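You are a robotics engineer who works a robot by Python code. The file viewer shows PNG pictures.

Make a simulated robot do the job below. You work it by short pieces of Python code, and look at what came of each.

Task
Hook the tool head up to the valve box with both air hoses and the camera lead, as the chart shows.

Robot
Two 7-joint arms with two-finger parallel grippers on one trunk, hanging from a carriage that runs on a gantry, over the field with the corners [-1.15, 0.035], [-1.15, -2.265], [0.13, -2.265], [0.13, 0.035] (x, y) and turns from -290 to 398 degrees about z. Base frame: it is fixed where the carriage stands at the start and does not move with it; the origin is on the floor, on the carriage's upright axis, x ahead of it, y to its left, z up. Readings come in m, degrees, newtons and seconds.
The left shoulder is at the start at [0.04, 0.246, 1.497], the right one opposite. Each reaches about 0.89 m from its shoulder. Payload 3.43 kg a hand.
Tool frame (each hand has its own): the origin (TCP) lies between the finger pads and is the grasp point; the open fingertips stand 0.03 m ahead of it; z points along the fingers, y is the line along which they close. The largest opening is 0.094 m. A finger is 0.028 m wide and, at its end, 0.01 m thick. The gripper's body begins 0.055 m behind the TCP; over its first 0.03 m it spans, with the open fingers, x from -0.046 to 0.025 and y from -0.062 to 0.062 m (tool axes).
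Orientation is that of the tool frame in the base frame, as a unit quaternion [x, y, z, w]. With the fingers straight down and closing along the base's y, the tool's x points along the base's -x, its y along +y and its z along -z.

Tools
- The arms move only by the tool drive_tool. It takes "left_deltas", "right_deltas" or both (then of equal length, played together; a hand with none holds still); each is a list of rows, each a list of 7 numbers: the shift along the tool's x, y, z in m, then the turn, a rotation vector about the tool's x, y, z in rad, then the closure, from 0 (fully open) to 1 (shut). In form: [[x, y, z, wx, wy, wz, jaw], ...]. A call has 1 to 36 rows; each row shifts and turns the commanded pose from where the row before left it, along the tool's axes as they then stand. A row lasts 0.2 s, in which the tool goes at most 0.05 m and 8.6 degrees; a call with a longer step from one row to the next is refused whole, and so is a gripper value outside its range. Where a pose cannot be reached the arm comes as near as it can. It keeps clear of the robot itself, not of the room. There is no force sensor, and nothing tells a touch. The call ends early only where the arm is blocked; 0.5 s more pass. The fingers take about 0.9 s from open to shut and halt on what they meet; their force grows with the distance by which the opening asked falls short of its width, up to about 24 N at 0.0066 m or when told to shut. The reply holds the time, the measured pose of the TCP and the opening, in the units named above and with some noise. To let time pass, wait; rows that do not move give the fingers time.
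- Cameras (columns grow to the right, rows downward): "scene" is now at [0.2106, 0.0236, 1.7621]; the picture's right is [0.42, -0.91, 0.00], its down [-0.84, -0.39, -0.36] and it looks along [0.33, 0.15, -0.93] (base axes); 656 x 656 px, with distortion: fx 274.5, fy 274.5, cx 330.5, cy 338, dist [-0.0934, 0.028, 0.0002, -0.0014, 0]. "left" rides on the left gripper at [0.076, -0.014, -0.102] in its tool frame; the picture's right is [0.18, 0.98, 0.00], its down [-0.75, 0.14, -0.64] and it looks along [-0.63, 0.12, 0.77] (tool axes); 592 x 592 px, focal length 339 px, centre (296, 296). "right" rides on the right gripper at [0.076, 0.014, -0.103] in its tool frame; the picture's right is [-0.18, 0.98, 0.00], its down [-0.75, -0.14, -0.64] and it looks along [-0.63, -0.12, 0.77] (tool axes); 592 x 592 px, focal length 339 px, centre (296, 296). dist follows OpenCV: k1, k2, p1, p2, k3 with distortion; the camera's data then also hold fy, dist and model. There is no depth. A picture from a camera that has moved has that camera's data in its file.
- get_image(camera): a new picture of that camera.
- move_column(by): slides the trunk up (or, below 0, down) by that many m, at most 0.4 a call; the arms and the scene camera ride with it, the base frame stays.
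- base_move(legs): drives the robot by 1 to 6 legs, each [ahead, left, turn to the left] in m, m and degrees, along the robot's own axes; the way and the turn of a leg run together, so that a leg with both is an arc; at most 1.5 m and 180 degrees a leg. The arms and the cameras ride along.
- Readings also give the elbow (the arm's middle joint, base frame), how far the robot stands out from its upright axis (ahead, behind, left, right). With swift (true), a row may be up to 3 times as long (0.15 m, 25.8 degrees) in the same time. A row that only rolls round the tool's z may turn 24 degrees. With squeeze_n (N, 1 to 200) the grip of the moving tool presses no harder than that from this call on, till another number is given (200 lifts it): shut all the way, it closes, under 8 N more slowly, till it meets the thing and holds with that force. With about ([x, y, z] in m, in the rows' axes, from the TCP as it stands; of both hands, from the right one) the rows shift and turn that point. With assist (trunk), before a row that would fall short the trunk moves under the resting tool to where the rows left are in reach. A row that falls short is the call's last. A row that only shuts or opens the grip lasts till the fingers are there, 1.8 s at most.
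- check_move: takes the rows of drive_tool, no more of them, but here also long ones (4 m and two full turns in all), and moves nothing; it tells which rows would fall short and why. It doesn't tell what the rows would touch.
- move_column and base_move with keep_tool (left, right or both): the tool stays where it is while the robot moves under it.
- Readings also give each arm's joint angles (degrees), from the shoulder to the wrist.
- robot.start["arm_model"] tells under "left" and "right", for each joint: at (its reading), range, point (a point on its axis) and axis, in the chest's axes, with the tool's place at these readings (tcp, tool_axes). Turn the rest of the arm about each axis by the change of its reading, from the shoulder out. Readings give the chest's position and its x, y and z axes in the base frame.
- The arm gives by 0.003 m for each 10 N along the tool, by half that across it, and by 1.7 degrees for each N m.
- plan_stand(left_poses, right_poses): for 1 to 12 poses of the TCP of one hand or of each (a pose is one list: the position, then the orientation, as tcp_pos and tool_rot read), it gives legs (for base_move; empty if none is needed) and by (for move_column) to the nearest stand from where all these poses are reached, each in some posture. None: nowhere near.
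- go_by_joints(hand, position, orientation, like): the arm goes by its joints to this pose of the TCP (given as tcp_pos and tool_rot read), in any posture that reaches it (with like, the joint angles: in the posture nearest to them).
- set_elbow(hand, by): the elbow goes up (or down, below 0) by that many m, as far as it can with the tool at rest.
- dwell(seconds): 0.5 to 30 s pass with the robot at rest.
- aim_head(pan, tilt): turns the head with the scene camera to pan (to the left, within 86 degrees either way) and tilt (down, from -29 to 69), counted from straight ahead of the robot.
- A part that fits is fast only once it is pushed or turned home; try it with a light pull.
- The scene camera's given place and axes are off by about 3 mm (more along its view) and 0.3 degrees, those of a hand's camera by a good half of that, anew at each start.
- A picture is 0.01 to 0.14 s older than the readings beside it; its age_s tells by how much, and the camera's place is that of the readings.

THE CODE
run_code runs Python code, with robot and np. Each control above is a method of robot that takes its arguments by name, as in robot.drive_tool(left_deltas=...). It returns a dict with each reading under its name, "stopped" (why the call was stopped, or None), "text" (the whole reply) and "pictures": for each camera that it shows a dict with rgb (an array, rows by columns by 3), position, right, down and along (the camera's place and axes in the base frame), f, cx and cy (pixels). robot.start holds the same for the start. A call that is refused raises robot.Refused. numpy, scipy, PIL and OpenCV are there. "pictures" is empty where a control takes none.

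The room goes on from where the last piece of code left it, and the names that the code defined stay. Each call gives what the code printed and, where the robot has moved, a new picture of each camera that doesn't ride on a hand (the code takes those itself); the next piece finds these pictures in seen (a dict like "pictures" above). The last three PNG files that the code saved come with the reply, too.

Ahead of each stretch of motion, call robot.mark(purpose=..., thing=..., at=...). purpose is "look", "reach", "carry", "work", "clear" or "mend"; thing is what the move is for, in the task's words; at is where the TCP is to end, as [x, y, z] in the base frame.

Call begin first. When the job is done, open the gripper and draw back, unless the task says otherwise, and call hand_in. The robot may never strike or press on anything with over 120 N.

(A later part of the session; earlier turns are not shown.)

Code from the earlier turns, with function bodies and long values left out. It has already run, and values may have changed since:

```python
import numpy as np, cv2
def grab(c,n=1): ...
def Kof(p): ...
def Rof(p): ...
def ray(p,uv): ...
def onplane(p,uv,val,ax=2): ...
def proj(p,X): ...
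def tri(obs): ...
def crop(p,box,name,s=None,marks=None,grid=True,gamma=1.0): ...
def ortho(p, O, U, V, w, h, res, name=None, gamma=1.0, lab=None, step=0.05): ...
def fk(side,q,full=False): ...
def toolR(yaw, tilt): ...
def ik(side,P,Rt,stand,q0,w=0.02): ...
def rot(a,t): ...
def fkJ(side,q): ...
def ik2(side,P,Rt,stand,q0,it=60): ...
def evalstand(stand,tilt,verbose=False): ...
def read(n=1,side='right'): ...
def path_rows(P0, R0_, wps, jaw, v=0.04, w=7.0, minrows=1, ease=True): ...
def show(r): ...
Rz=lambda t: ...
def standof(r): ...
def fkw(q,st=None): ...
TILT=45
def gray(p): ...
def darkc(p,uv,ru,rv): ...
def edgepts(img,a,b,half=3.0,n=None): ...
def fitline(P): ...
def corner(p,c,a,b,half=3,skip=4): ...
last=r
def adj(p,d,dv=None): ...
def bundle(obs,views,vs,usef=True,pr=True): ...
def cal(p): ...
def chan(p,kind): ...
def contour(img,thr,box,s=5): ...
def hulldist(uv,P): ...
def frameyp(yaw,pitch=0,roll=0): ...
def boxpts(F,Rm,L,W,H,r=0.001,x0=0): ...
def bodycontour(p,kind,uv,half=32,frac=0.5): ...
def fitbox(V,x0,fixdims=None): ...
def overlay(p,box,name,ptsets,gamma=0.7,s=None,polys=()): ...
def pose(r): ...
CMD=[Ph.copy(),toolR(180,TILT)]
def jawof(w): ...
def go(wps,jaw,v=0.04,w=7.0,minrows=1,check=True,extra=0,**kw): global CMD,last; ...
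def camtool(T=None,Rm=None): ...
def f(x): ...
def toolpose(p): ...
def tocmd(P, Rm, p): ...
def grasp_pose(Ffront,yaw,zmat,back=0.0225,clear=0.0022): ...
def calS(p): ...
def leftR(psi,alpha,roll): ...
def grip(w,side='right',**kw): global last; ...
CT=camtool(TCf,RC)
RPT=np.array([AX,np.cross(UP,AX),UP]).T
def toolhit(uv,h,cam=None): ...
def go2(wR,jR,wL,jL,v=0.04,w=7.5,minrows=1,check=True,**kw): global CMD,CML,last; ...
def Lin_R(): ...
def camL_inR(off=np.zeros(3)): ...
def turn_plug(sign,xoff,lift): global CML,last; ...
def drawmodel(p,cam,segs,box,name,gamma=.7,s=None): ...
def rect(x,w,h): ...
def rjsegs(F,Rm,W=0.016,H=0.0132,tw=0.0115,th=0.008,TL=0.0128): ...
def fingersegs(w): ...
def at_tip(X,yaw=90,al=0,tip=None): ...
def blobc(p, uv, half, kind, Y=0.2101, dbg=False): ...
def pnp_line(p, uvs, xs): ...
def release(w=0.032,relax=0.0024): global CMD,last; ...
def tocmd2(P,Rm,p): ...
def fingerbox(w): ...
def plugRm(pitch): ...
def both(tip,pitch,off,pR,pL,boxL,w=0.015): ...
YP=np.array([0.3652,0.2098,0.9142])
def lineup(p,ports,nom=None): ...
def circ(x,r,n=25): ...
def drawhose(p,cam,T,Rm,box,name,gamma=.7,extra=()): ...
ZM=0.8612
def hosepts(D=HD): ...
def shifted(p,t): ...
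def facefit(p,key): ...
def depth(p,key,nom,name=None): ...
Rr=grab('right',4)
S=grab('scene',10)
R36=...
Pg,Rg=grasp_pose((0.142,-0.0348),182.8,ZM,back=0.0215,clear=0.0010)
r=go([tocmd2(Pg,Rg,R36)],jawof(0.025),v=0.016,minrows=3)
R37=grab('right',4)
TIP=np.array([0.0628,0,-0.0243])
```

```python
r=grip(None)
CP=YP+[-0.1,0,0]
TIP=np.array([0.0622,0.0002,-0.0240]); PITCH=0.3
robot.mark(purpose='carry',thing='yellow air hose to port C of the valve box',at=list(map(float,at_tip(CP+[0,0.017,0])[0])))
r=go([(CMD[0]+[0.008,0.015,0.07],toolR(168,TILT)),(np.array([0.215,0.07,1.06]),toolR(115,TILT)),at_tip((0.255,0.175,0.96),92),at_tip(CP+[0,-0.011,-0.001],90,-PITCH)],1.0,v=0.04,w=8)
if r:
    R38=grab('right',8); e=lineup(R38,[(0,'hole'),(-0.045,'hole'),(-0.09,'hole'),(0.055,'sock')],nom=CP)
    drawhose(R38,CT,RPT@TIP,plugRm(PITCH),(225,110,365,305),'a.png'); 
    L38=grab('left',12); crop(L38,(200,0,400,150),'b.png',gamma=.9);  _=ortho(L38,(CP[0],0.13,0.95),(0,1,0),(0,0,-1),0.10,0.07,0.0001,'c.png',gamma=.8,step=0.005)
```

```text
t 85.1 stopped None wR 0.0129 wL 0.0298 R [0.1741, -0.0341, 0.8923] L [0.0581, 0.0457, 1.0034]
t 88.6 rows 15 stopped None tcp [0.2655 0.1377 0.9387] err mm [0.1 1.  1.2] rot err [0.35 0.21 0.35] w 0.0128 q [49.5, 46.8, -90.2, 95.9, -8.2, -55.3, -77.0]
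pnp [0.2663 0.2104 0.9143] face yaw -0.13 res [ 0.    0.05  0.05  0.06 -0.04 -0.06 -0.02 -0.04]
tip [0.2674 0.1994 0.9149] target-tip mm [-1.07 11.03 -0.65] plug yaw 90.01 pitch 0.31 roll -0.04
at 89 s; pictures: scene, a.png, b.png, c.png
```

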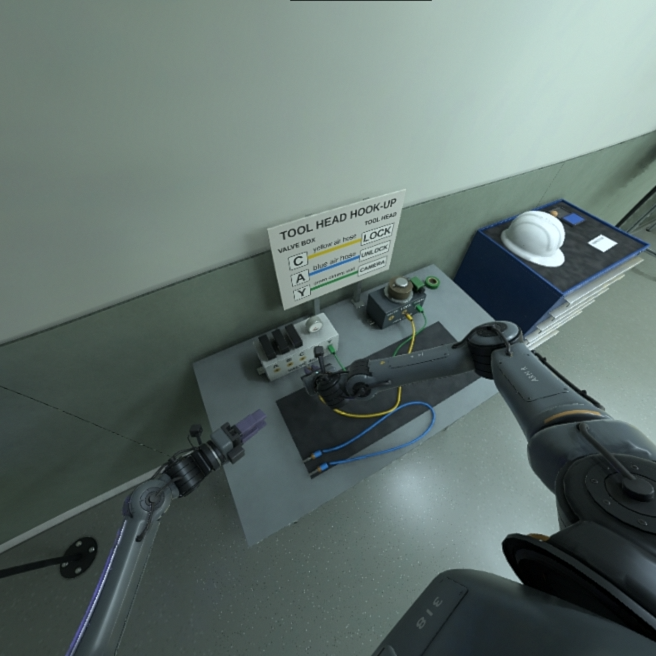

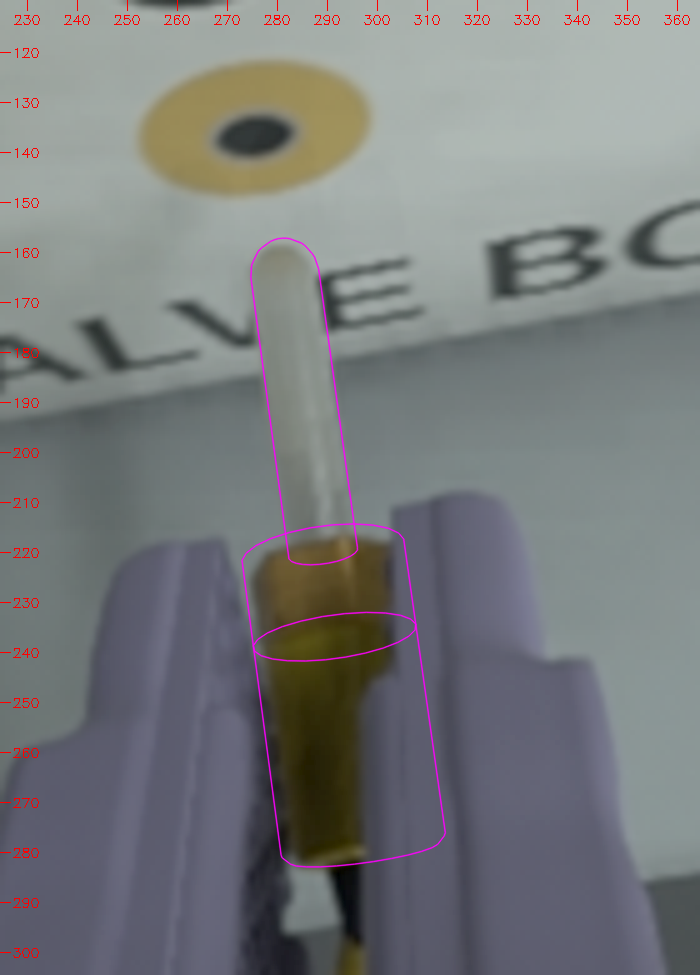

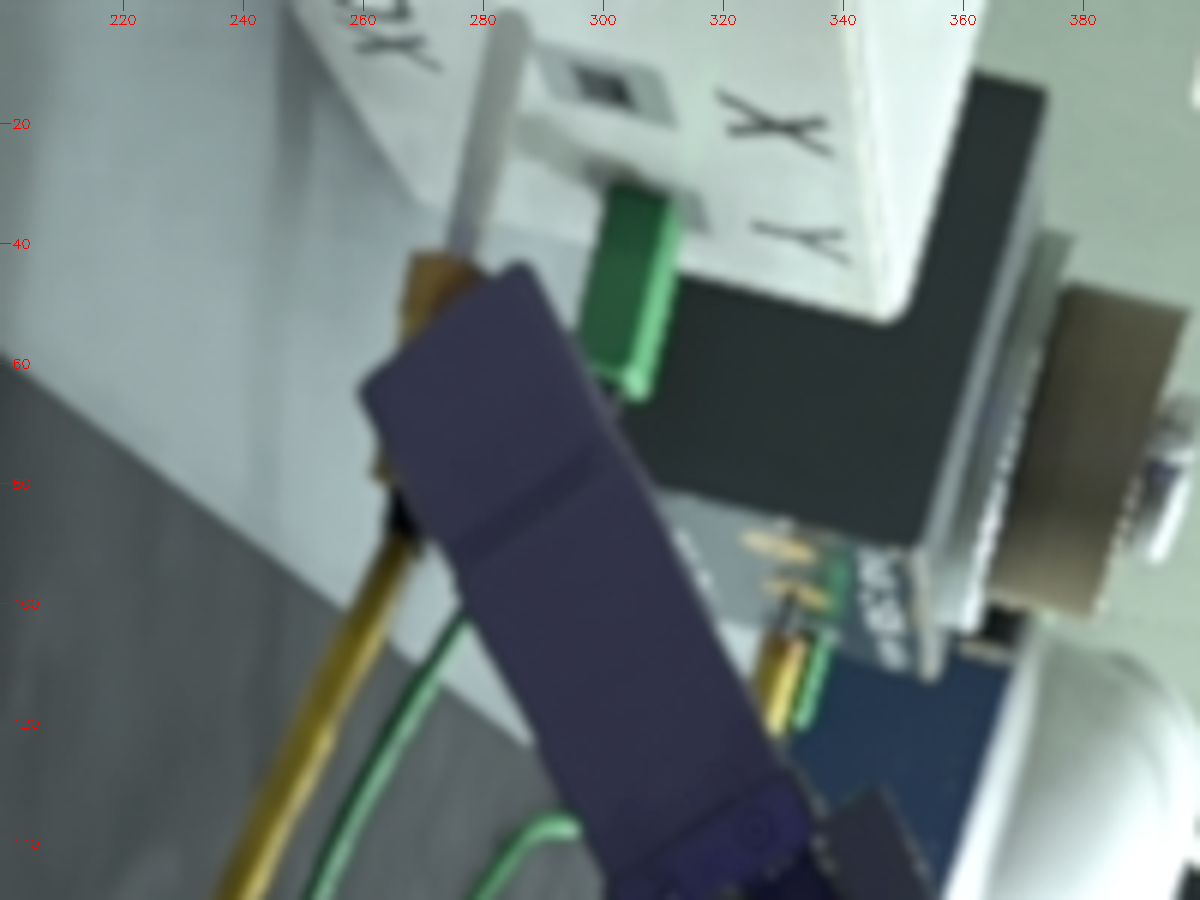

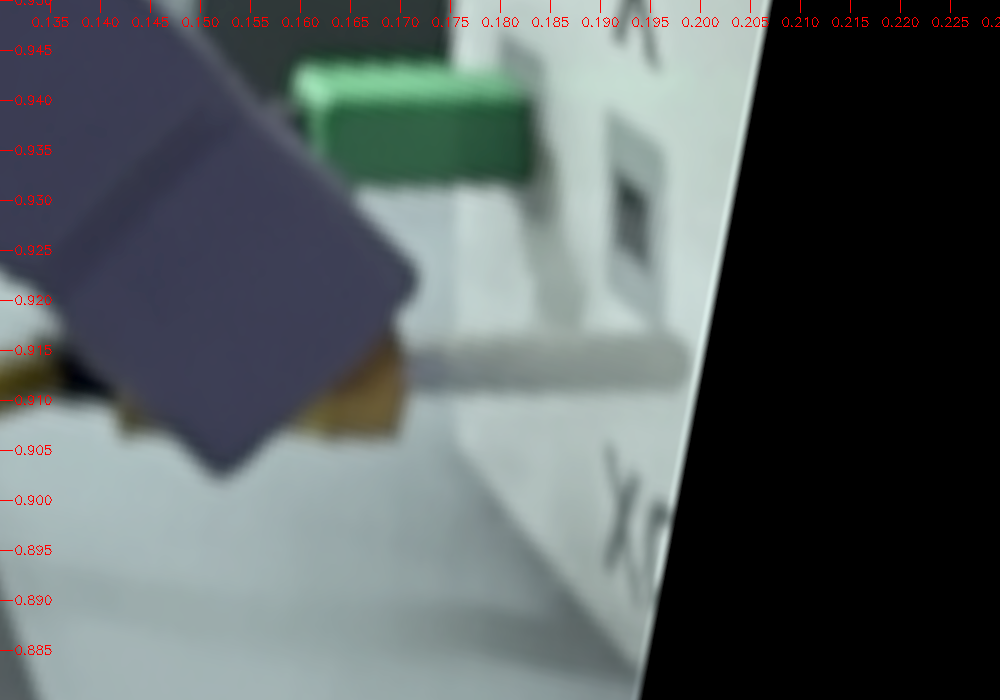

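```python
print('X socket in side view',onplane(L38,darkc(L38,(300,14),7,4),YP[0]-0.045,0))
TIP=np.array([0.0618,0.0002,-0.0245]); PITCH=0.2
e=lineup(R38,[(0,'hole'),(-0.045,'hole'),(-0.09,'hole'),(0.055,'sock')],nom=CP)
Tn=CMD[0]+CMD[1]@RPT@TIP; FACE=Tn+e
robot.mark(purpose='work',thing='yellow air hose into port C',at=list(map(float,at_tip(FACE+[0,0.017,0],90,-PITCH)[0])))
r=go([at_tip(FACE+[0,-0.004,0],90,-PITCH),at_tip(FACE+[0,0.008,0],90,-PITCH)],1.0,v=0.006)
p=grab('right',4); e=depth(p,'V',CP,'a.png')
if e[1]<-0.006:
    r=go([at_tip(FACE+[0,0.016,0],90,-PITCH)],1.0,v=0.004); p=grab('right',4); e=depth(p,'V',CP,'b.png')
    r=go([at_tip(FACE+[0,0.0205,0],90,-PITCH)],1.0,v=0.004); p=grab('right',4); e=depth(p,'V',CP,'c.png')
```

```text
X socket in side view [0.3202 0.211  0.9139]
pnp [0.2663 0.2104 0.9143] face yaw -0.13 res [ 0.    0.05  0.05  0.06 -0.04 -0.06 -0.02 -0.04]
tip [0.2674 0.199  0.9144] target-tip mm [-1.06 11.43 -0.15] plug yaw 90.01 pitch 0.21 roll -0.04
t 90.3 rows 5 stopped None tcp [0.2641 0.1556 0.938 ] err mm [-0.2 -0.5  0.7] rot err [ 0.28  0.06 -0.15] w 0.0128 q [49.8, 44.9, -88.5, 92.2, -10.3, -53.8, -76.5]
tip-port mm [-0.19  7.74 -0.48] fit 0.17 | cmd depth mm 8.0 lean 0.0001
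t 91.5 rows 4 stopped None tcp [0.2641 0.1601 0.9388] err mm [-0.2 -4.   1.5] rot err [ 0.1   0.09 -0.22] w 0.0128 q [50.0, 44.4, -88.0, 91.2, -11.2, -53.3, -76.3]
tip-port mm [-0.37 11.98 -0.62] fit 0.19 | cmd depth mm 16.0 lean 0.0007
t 92.3 rows 2 stopped None tcp [0.2648 0.1651 0.9379] err mm [ 0.5 -3.5  0.6] rot err [ 0.1   0.09 -0.22] w 0.0125 q [50.2, 44.0, -87.6, 90.3, -11.7, -52.8, -76.3]
tip-port mm [-0.44 16.79 -0.65] fit 0.21 | cmd depth mm 20.5 lean 0.0006
at 92 s; pictures: scene, a.png, b.png, c.png
```

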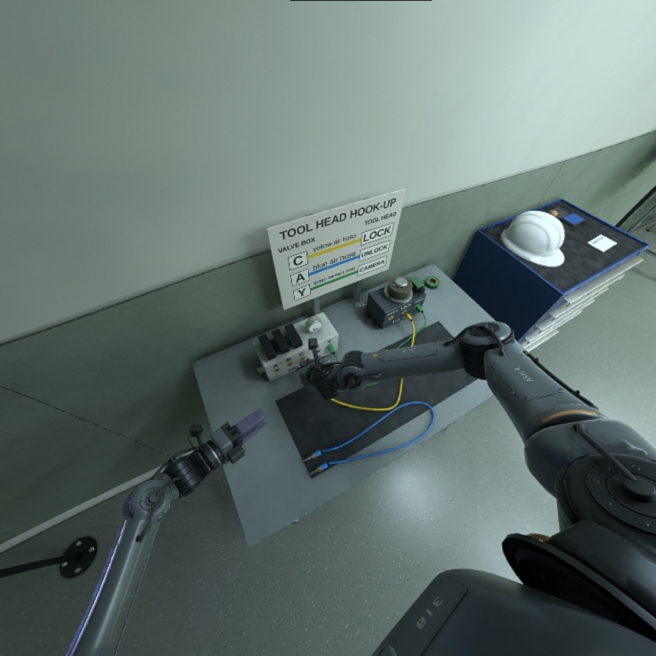

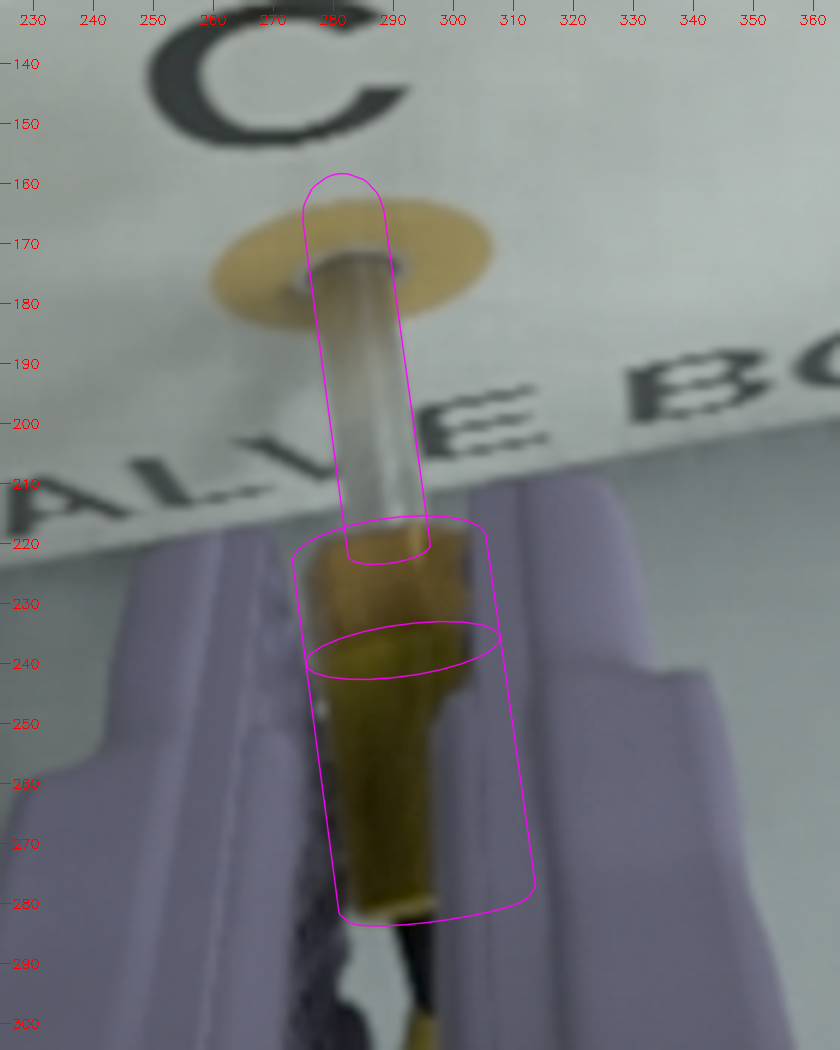

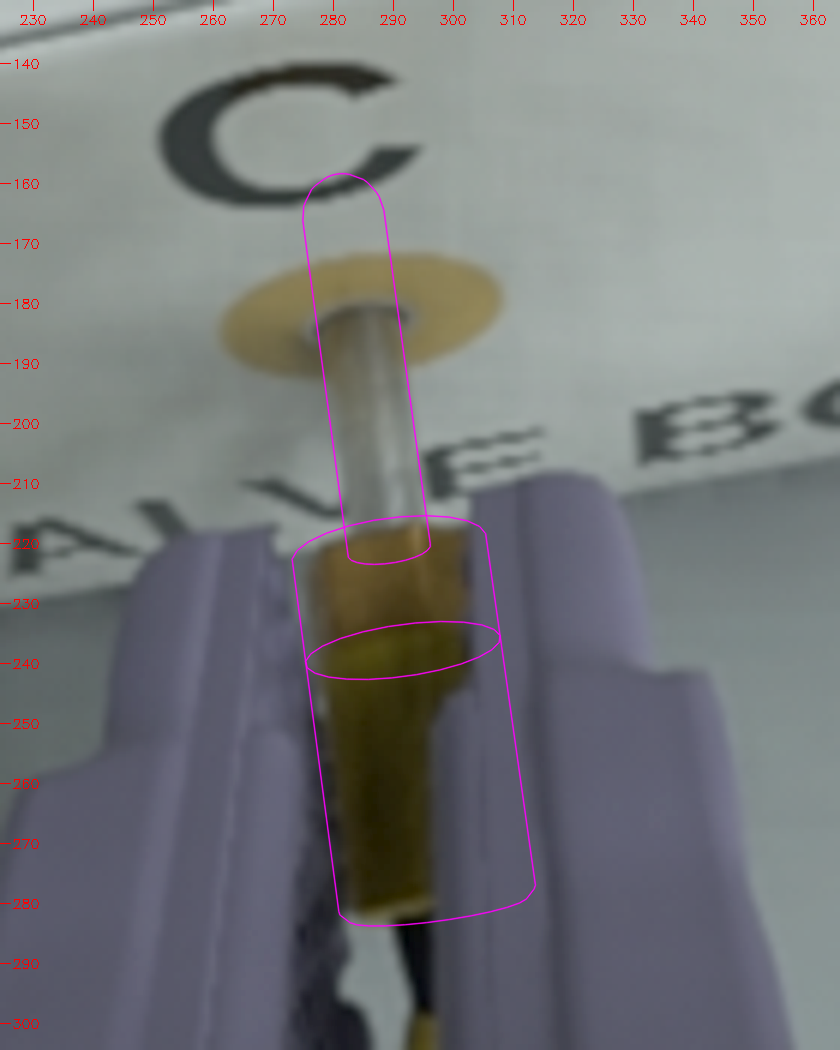

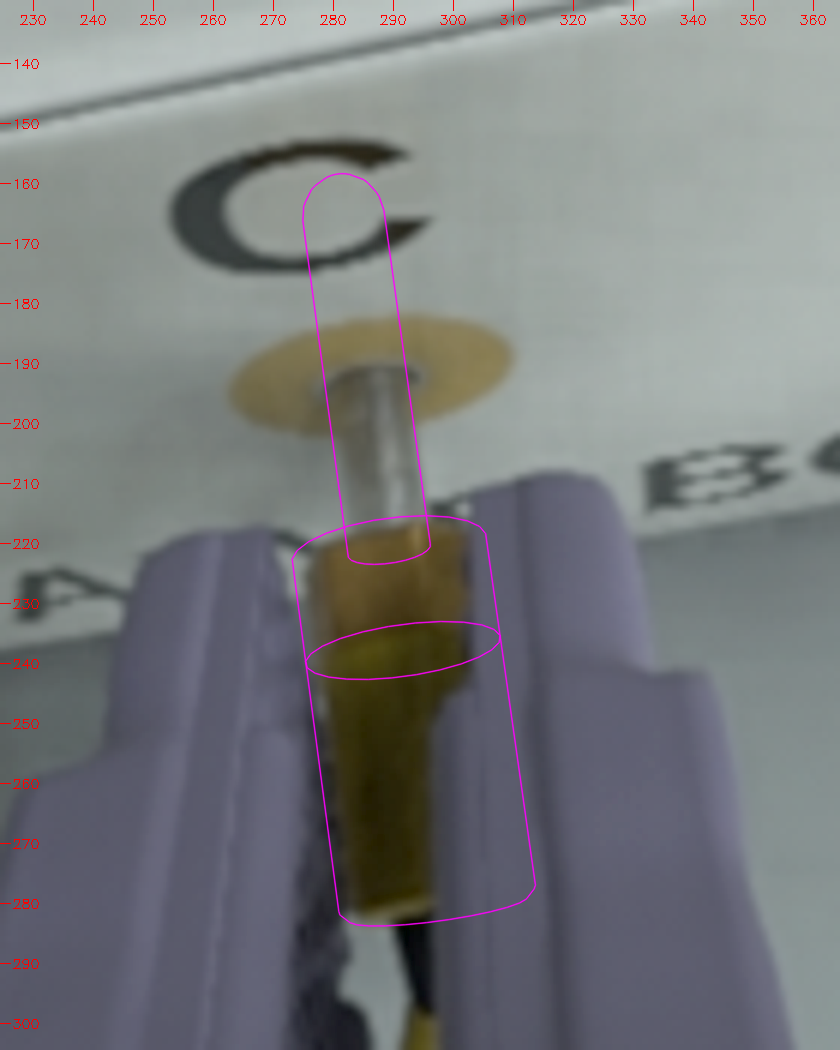

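```python
r=go([at_tip(FACE+[0,0.0245,0],90,-PITCH)],1.0,v=0.004,extra=1); p=grab('right',4); e=depth(p,'V',CP,'a.png')
if -0.0175<e[1]<-0.0163:
    r=go([at_tip(FACE+[0,0.0138,0],90,-PITCH)],1.0,v=0.005,extra=1); p=grab('right',4); e=depth(p,'V',CP,'b.png')
S=grab('scene',10); _=ortho(calS(S),(0.05,0.25,0.868),(1,0,0),(0,-1,0),0.78,0.46,0.0006,'c.png',gamma=.7)
```

```text
t 92.9 rows 3 stopped None tcp [0.2639 0.1662 0.9378] err mm [-0.4 -6.4  0.5] rot err [ 0.02 -0.04 -0.11] w 0.0125 q [50.2, 43.8, -87.3, 89.9, -12.2, -52.5, -76.2]
tip-port mm [-0.49 18.1  -0.73] fit 0.23 | cmd depth mm 24.5 lean 0.0011
at 93 s; pictures: scene, a.png, c.png
```

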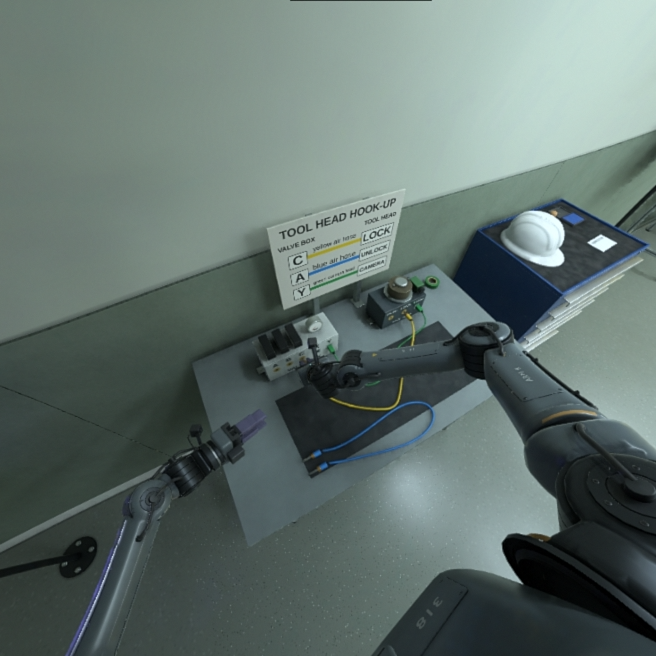

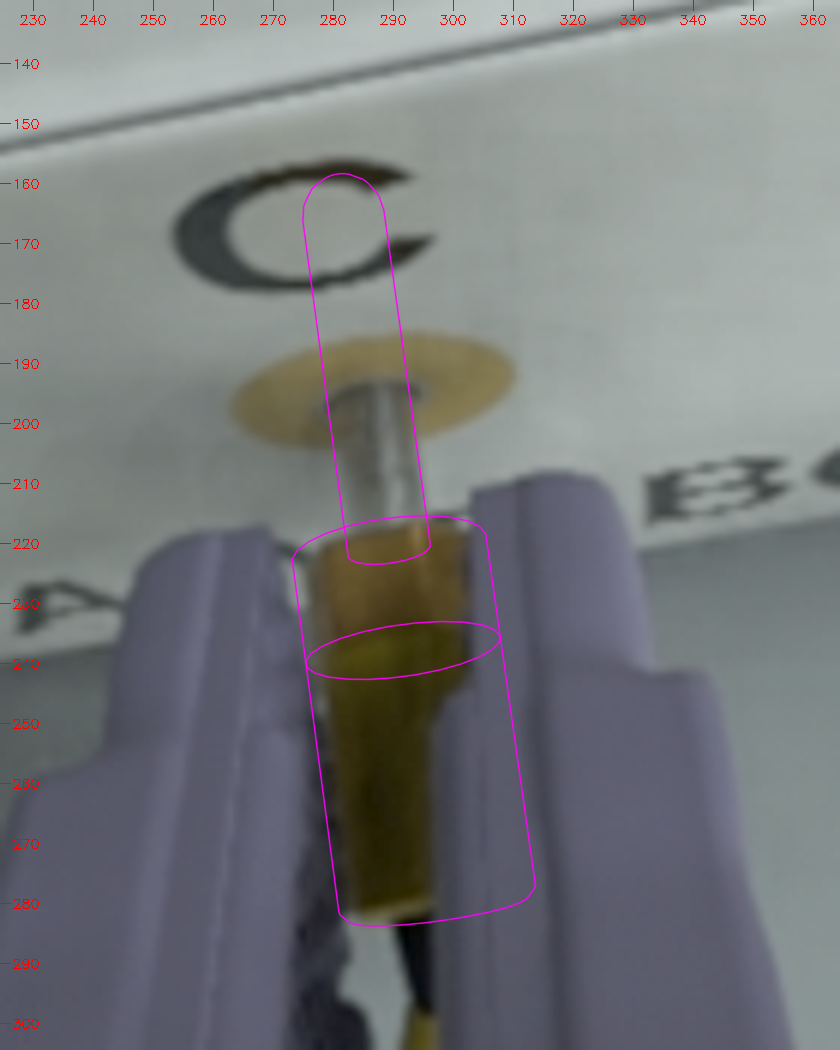

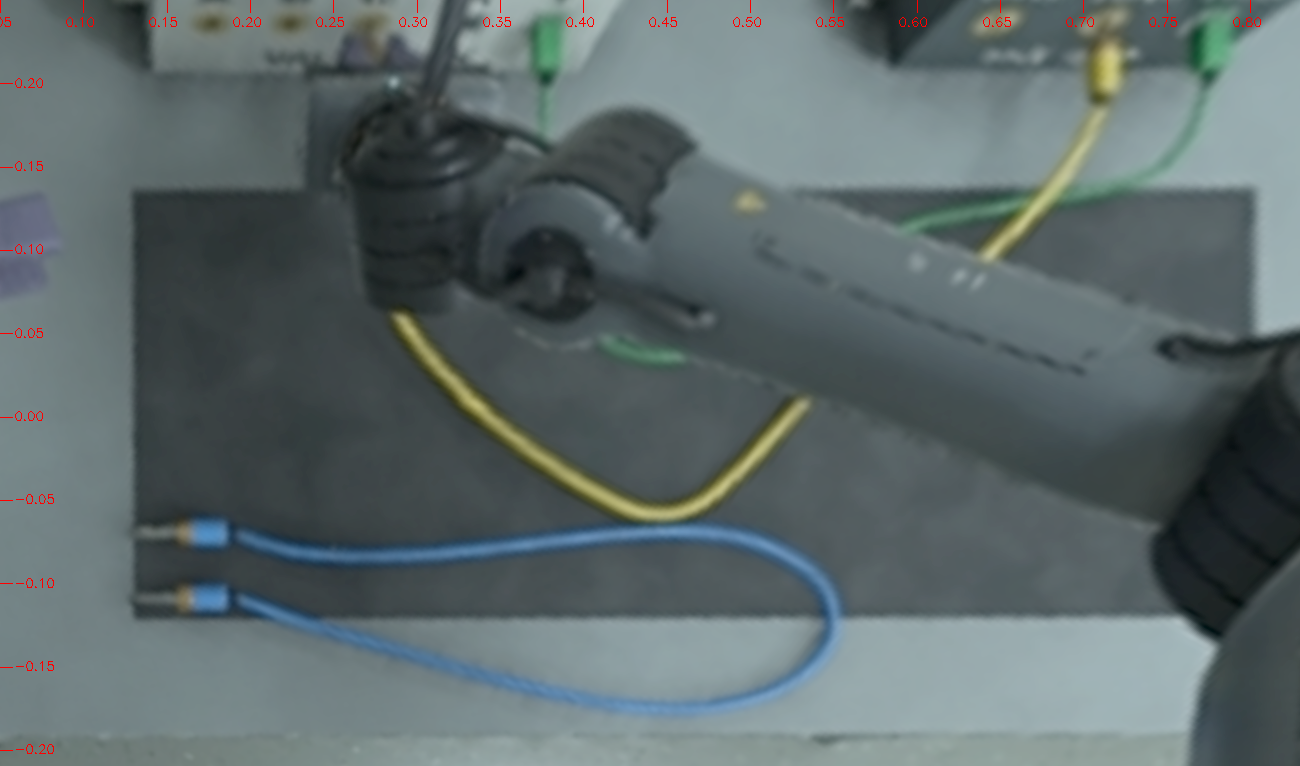

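```python
r=go([at_tip(FACE+[0,0.030,0],90,-PITCH)],1.0,v=0.004,extra=1); R39=grab('right',6); e=depth(R39,'V',CP,'a.png')
```

```text
t 93.6 rows 3 stopped None tcp [0.2648 0.1673 0.9383] err mm [  0.5 -10.8   1. ] rot err [-0.41 -0.18  0.01] w 0.0128 q [50.3, 43.5, -86.8, 89.3, -13.2, -52.1, -76.0]
tip-port mm [-0.75 19.51 -1.28] fit 0.26 | cmd depth mm 30.0 lean 0.0021
at 94 s; pictures: scene, a.png
```

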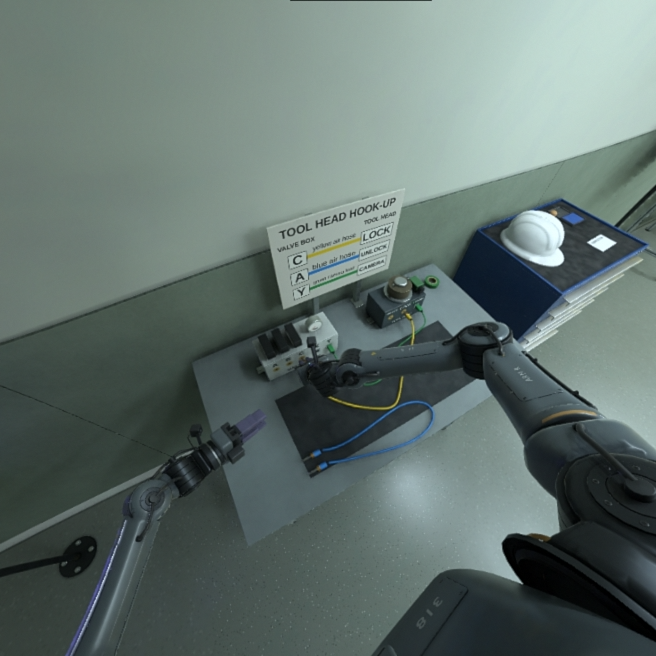

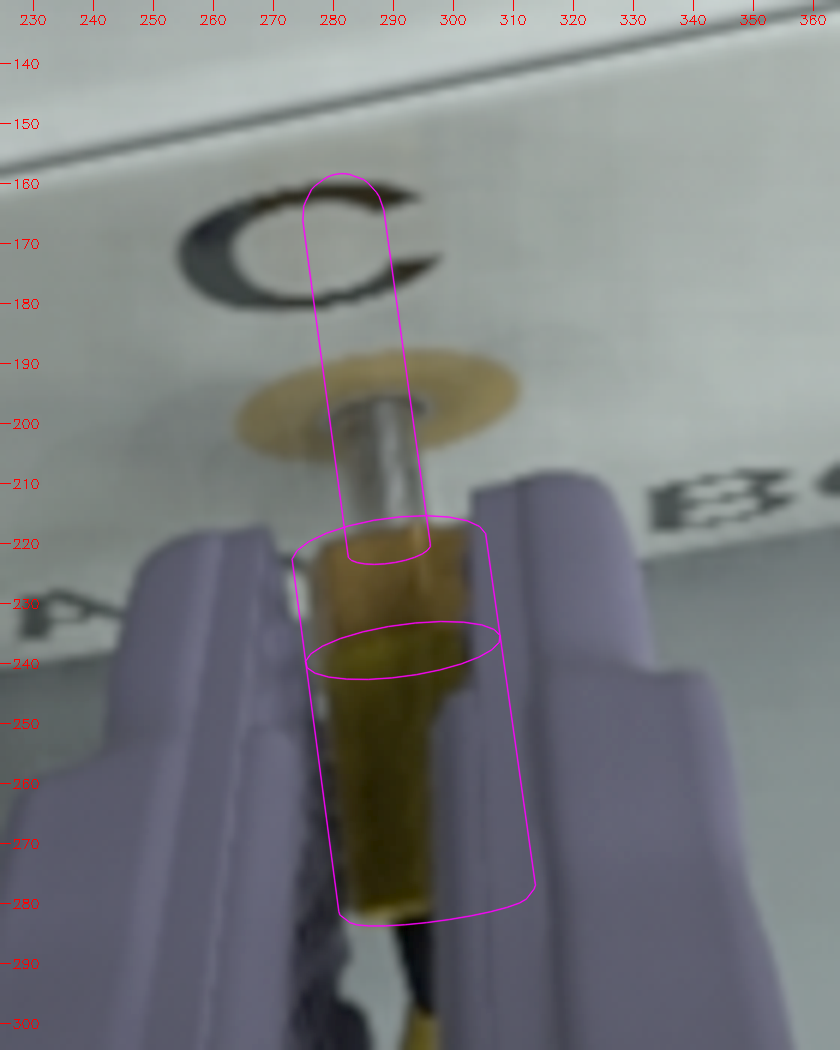

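```python
def inbore(p,key,nom):
    t,res=facefit(p,key); Pn,Rn=toolpose(p); T=Pn+t+Rn@RPT@TIP; ax=Rn@plugRm(PITCH)[:,0]; d=T[1]-nom[1]; M=T-ax*d/ax[1]
    print('depth %.2f | tip x,z %s | mouth x,z %s | yaw %.2f pitch %.2f | lag %.1f lean %.4f'%(d*1000,((T-nom)[[0,2]]*1000).round(2),((M-nom)[[0,2]]*1000).round(2),np.degrees(np.arctan2(ax[1],ax[0]))-90,np.degrees(np.arcsin(ax[2])),((CMD[0]+CMD[1]@RPT@TIP)[1]-FACE[1]-d)*1000,last['chest axes'][2][1]))
    return d,M-nom,ax
inbore(R38,'V',CP); inbore(R39,'V',CP)
L39=grab('left',12); _=ortho(L39,(CP[0],0.13,0.95),(0,1,0),(0,0,-1),0.10,0.07,0.0001,'c.png',gamma=.8,step=0.005)
def aim(d,up=0,side=0,dp=0,dy=0):
    # commanded depth d; offsets at the mouth; extra pitch/yaw about the mouth
    Rt=toolR(90+dy,TILT-PITCH+dp); ax=Rt@plugRm(PITCH)[:,0]
    T=FACE+[side,0,up]+ax*min(d,0.022)+np.array([0,max(d-0.022,0),0])
    return T-Rt@RPT@TIP,Rt
r=go([aim(0.030,0.0008,0.0005,1.0)],1.0,v=0.004,extra=2); R40=grab('right',6); inbore(R40,'V',CP); drawhose(R40,CT,RPT@TIP,plugRm(PITCH),(225,130,365,305),'a.png')
```

```text
depth -11.71 | tip x,z [0.85 0.17] | mouth x,z [0.87 0.21] | yaw -0.13 pitch 0.21 | lag 41.7 lean 0.0021
depth 19.51 | tip x,z [-0.75 -1.28] | mouth x,z [-0.78 -1.16] | yaw -0.09 pitch -0.37 | lag 10.5 lean 0.0021
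t 94.3 rows 3 stopped None tcp [0.265  0.1673 0.9379] err mm [  0.2 -10.4   0.5] rot err [-0.9   0.12  0.14] w 0.0127 q [50.4, 43.8, -87.5, 89.4, -11.8, -51.9, -76.5]
depth 19.74 | tip x,z [-0.81 -1.18] | mouth x,z [-0.78 -1.21] | yaw 0.08 pitch 0.10 | lag 10.3 lean 0.0020
at 94 s; pictures: scene, c.png, a.png
```

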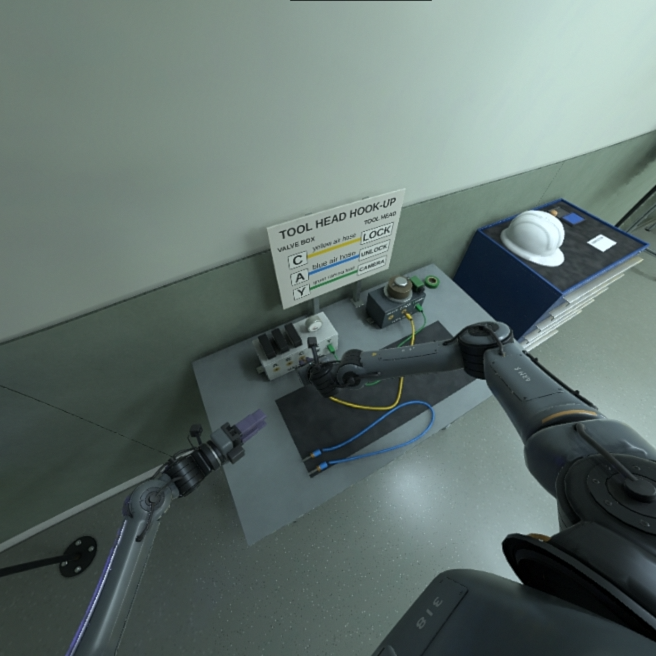

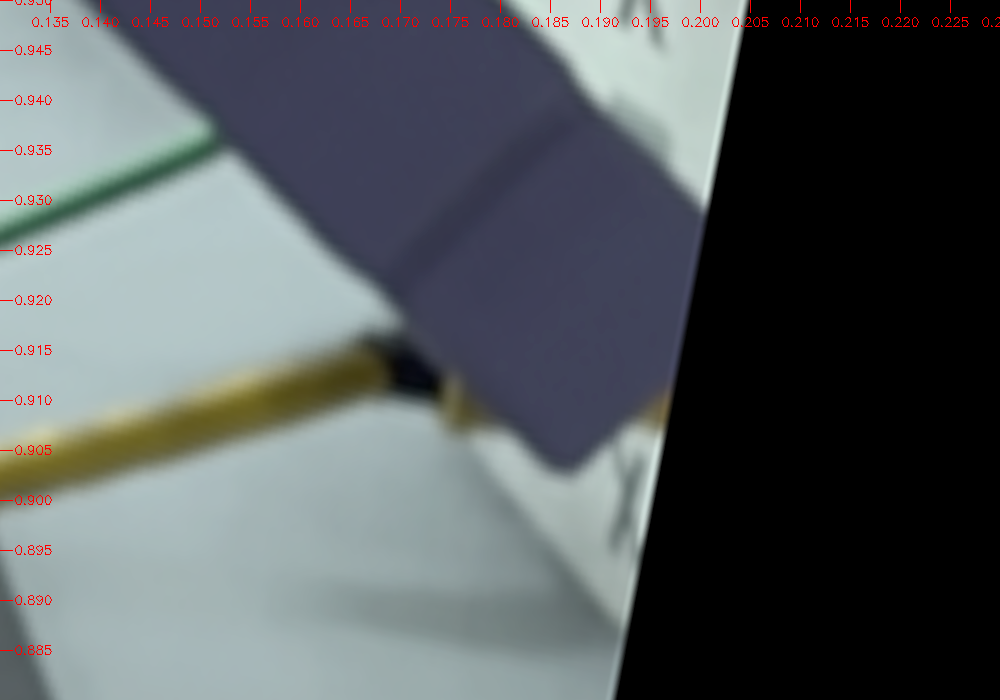

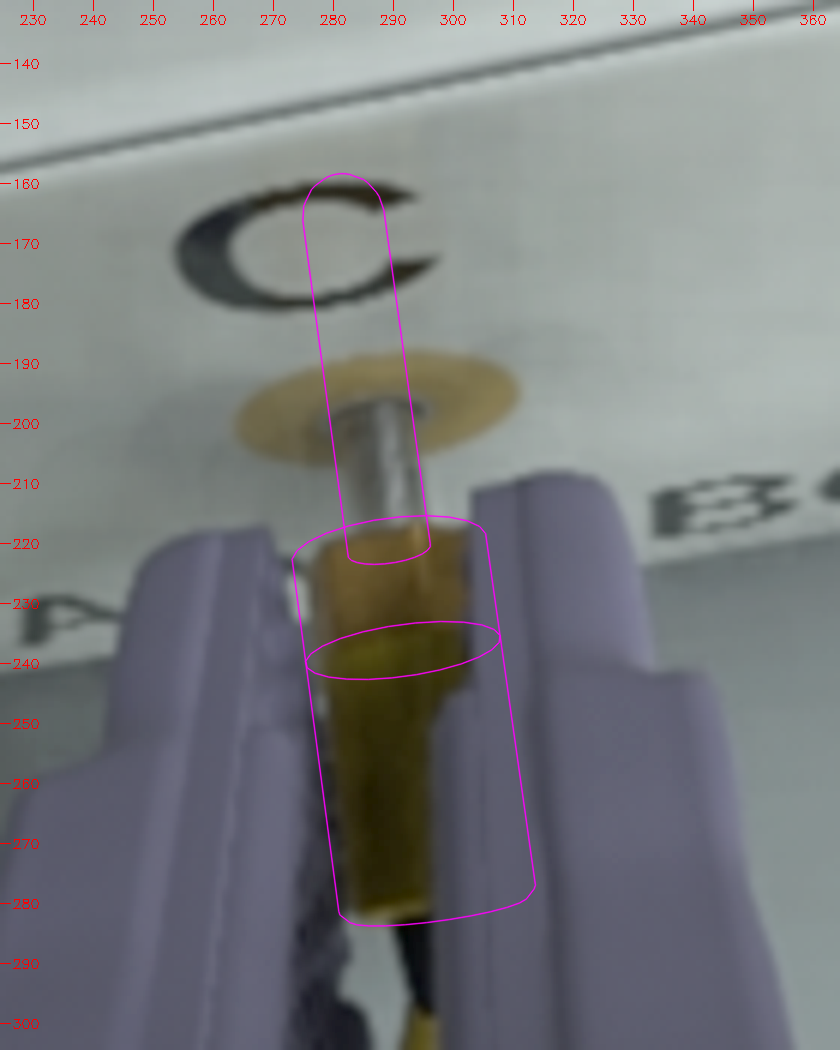

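```python
r=go([aim(0.034,0.0012,0.0006,1.2)],1.0,v=0.003,extra=2); R41=grab('right',6); inbore(R41,'V',CP); drawhose(R41,CT,RPT@TIP,plugRm(PITCH),(225,130,365,305),'a.png')
```

```text
t 95.2 rows 4 stopped None tcp [0.265  0.1675 0.9379] err mm [  0.1 -14.1   0.3] rot err [-1.18 -0.17  0.19] w 0.0127 q [50.6, 43.6, -87.5, 89.2, -12.1, -51.9, -76.7]
depth 19.82 | tip x,z [-0.84 -1.27] | mouth x,z [-0.75 -1.27] | yaw 0.26 pitch -0.02 | lag 14.2 lean 0.0028
at 95 s; pictures: scene, a.png
```

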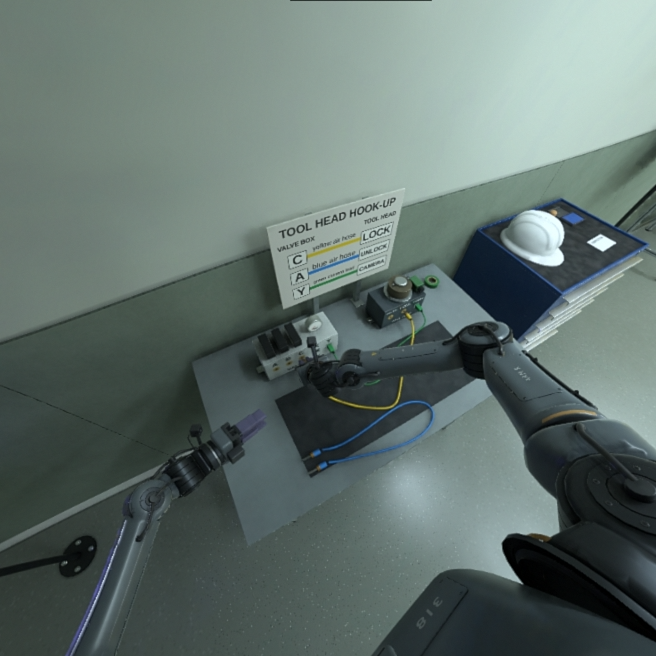

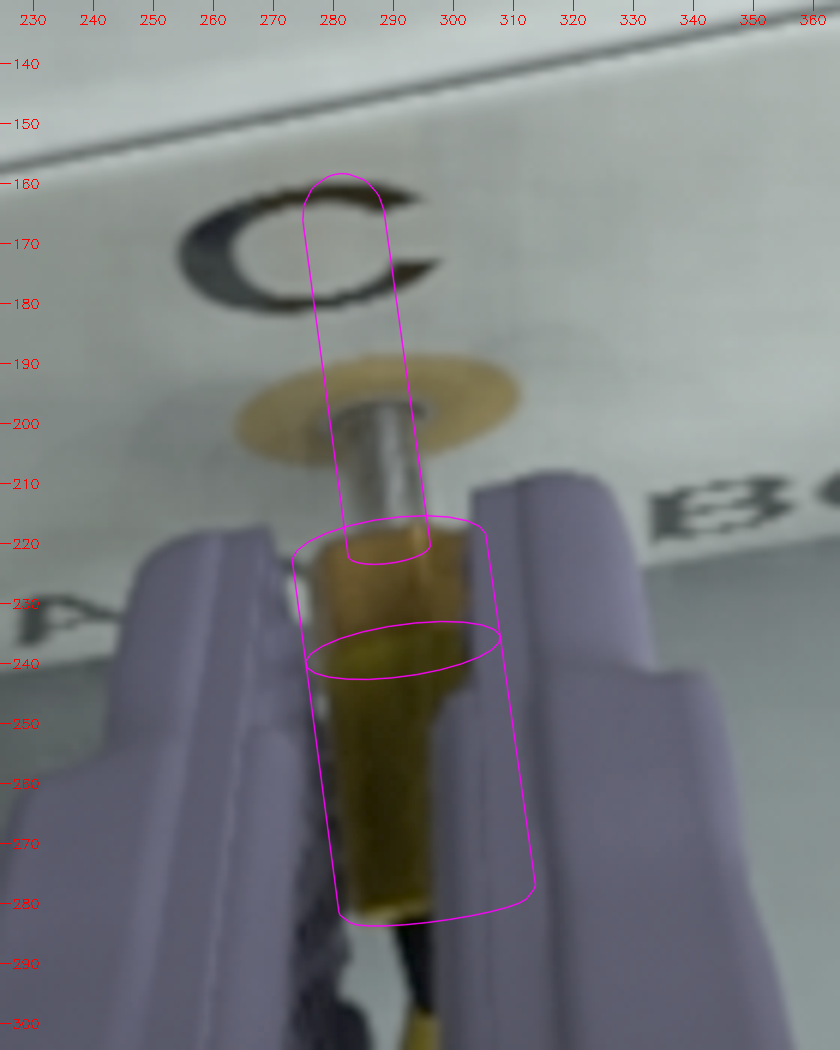

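```python
r=go([aim(0.0198-0.0055,-0.0003,0,0)],1.0,v=0.006,extra=2); R42=grab('right',6); inbore(R42,'V',CP); drawhose(R42,CT,RPT@TIP,plugRm(PITCH),(225,130,365,305),'a.png')
```

```text
t 96.8 rows 7 stopped None tcp [0.2633 0.1672 0.9374] err mm [-1.   4.8  0.4] rot err [0.2  0.07 0.03] w 0.0127 q [50.0, 44.1, -87.6, 90.4, -11.5, -52.7, -76.5]
depth 17.49 | tip x,z [-0.71 -0.26] | mouth x,z [-0.75 -0.29] | yaw -0.14 pitch 0.08 | lag -3.2 lean -0.0006
at 97 s; pictures: scene, a.png
```

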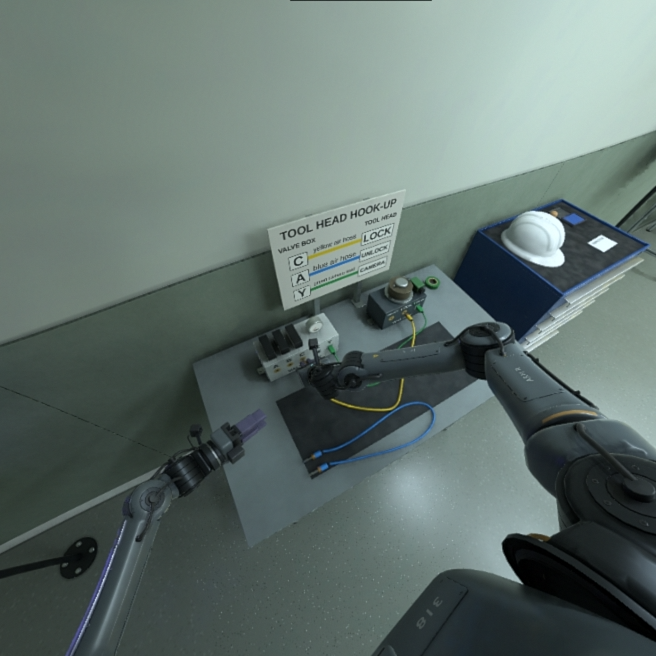

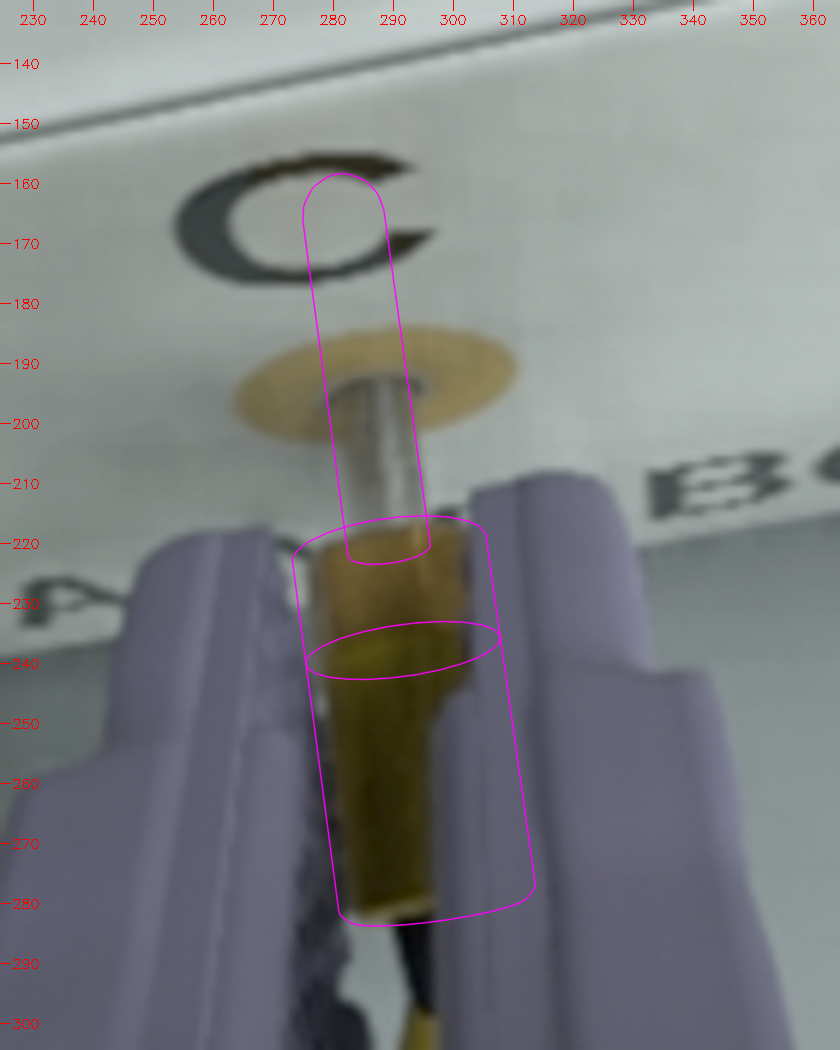

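```python
r=go([aim(0.0113,-0.0003,0,0)],1.0,v=0.003,extra=2); R43=grab('right',6); inbore(R43,'V',CP); drawhose(R43,CT,RPT@TIP,plugRm(PITCH),(225,130,365,305),'a.png')
```

```text
t 97.6 rows 4 stopped None tcp [0.2646 0.163  0.9375] err mm [0.3 3.6 0.5] rot err [0.35 0.07 0.03] w 0.0127 q [49.9, 44.4, -88.0, 91.0, -10.9, -53.1, -76.6]
depth 14.23 | tip x,z [-0.68 -0.36] | mouth x,z [-0.7 -0.4] | yaw -0.06 pitch 0.19 | lag -2.9 lean -0.0006
at 98 s; pictures: scene, a.png
```

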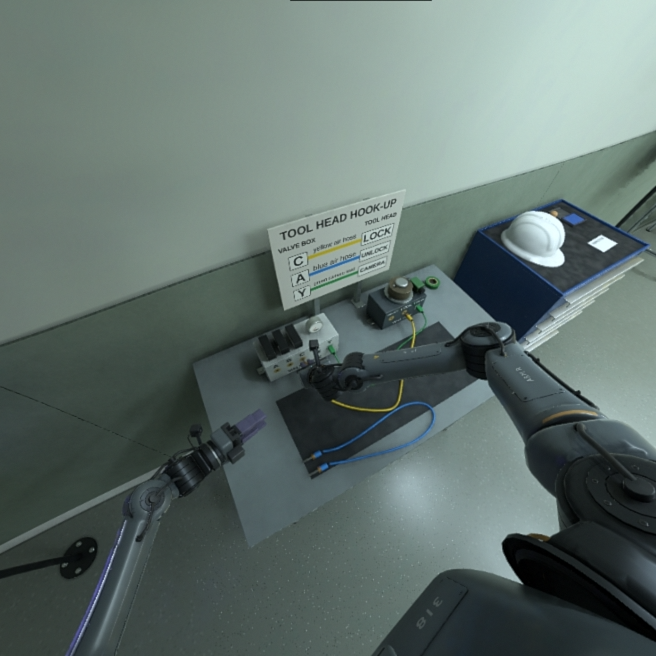

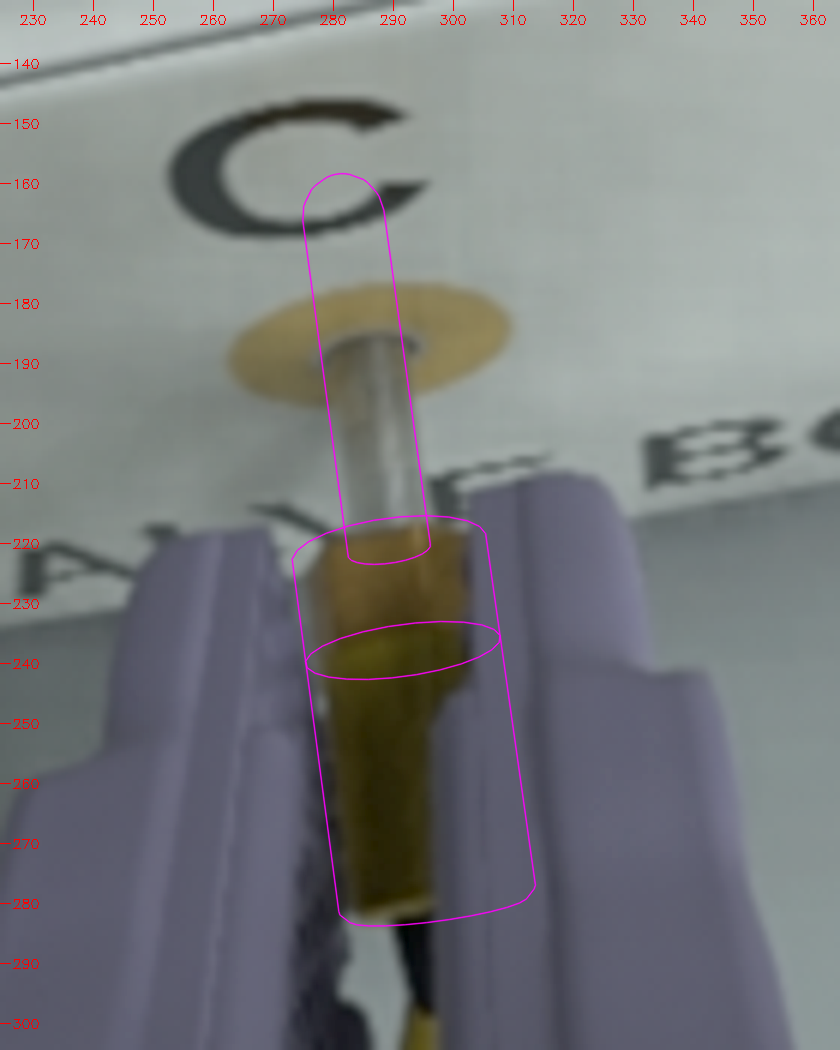

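```python
robot.mark(purpose='work',thing='yellow air hose: clear of port C, then home again',at=list(map(float,aim(-0.006)[0])))
r=go([aim(-0.006,-0.0003,0,0)],1.0,v=0.008,extra=1); R44=grab('right',10); inbore(R44,'V',CP)
e=lineup(R44,[(0,'hole'),(-0.045,'hole'),(-0.09,'hole'),(0.055,'sock')],nom=CP)
drawhose(R44,CT,RPT@TIP,plugRm(PITCH),(245,125,325,245),'a.png'); crop(R44,(245,125,325,245),'b.png',gamma=.8)
L44=grab('left',12); _=ortho(L44,(CP[0],0.13,0.94),(0,1,0),(0,0,-1),0.08,0.05,0.0000625,'c.png',gamma=.8,step=0.005)
```

```text
t 98.7 rows 5 stopped None tcp [0.2641 0.1418 0.9378] err mm [-0.2 -0.3  0.8] rot err [0.02 0.04 0.11] w 0.0127 q [49.2, 45.9, -89.1, 94.6, -9.4, -55.1, -76.7]
depth -6.45 | tip x,z [-1.72 -1.24] | mouth x,z [-1.74 -1.24] | yaw 0.15 pitch -0.02 | lag 0.4 lean 0.0000
pnp [0.2652 0.2098 0.9145] face yaw 0.05 res [ 0.    0.03  0.06 -0.04 -0.05  0.01 -0.02 -0.01]
tip [0.2635 0.2036 0.9133] target-tip mm [1.68 6.15 1.26] plug yaw 90.1 pitch -0.02 roll -0.1
at 99 s; pictures: scene, a.png, b.png, c.png
```

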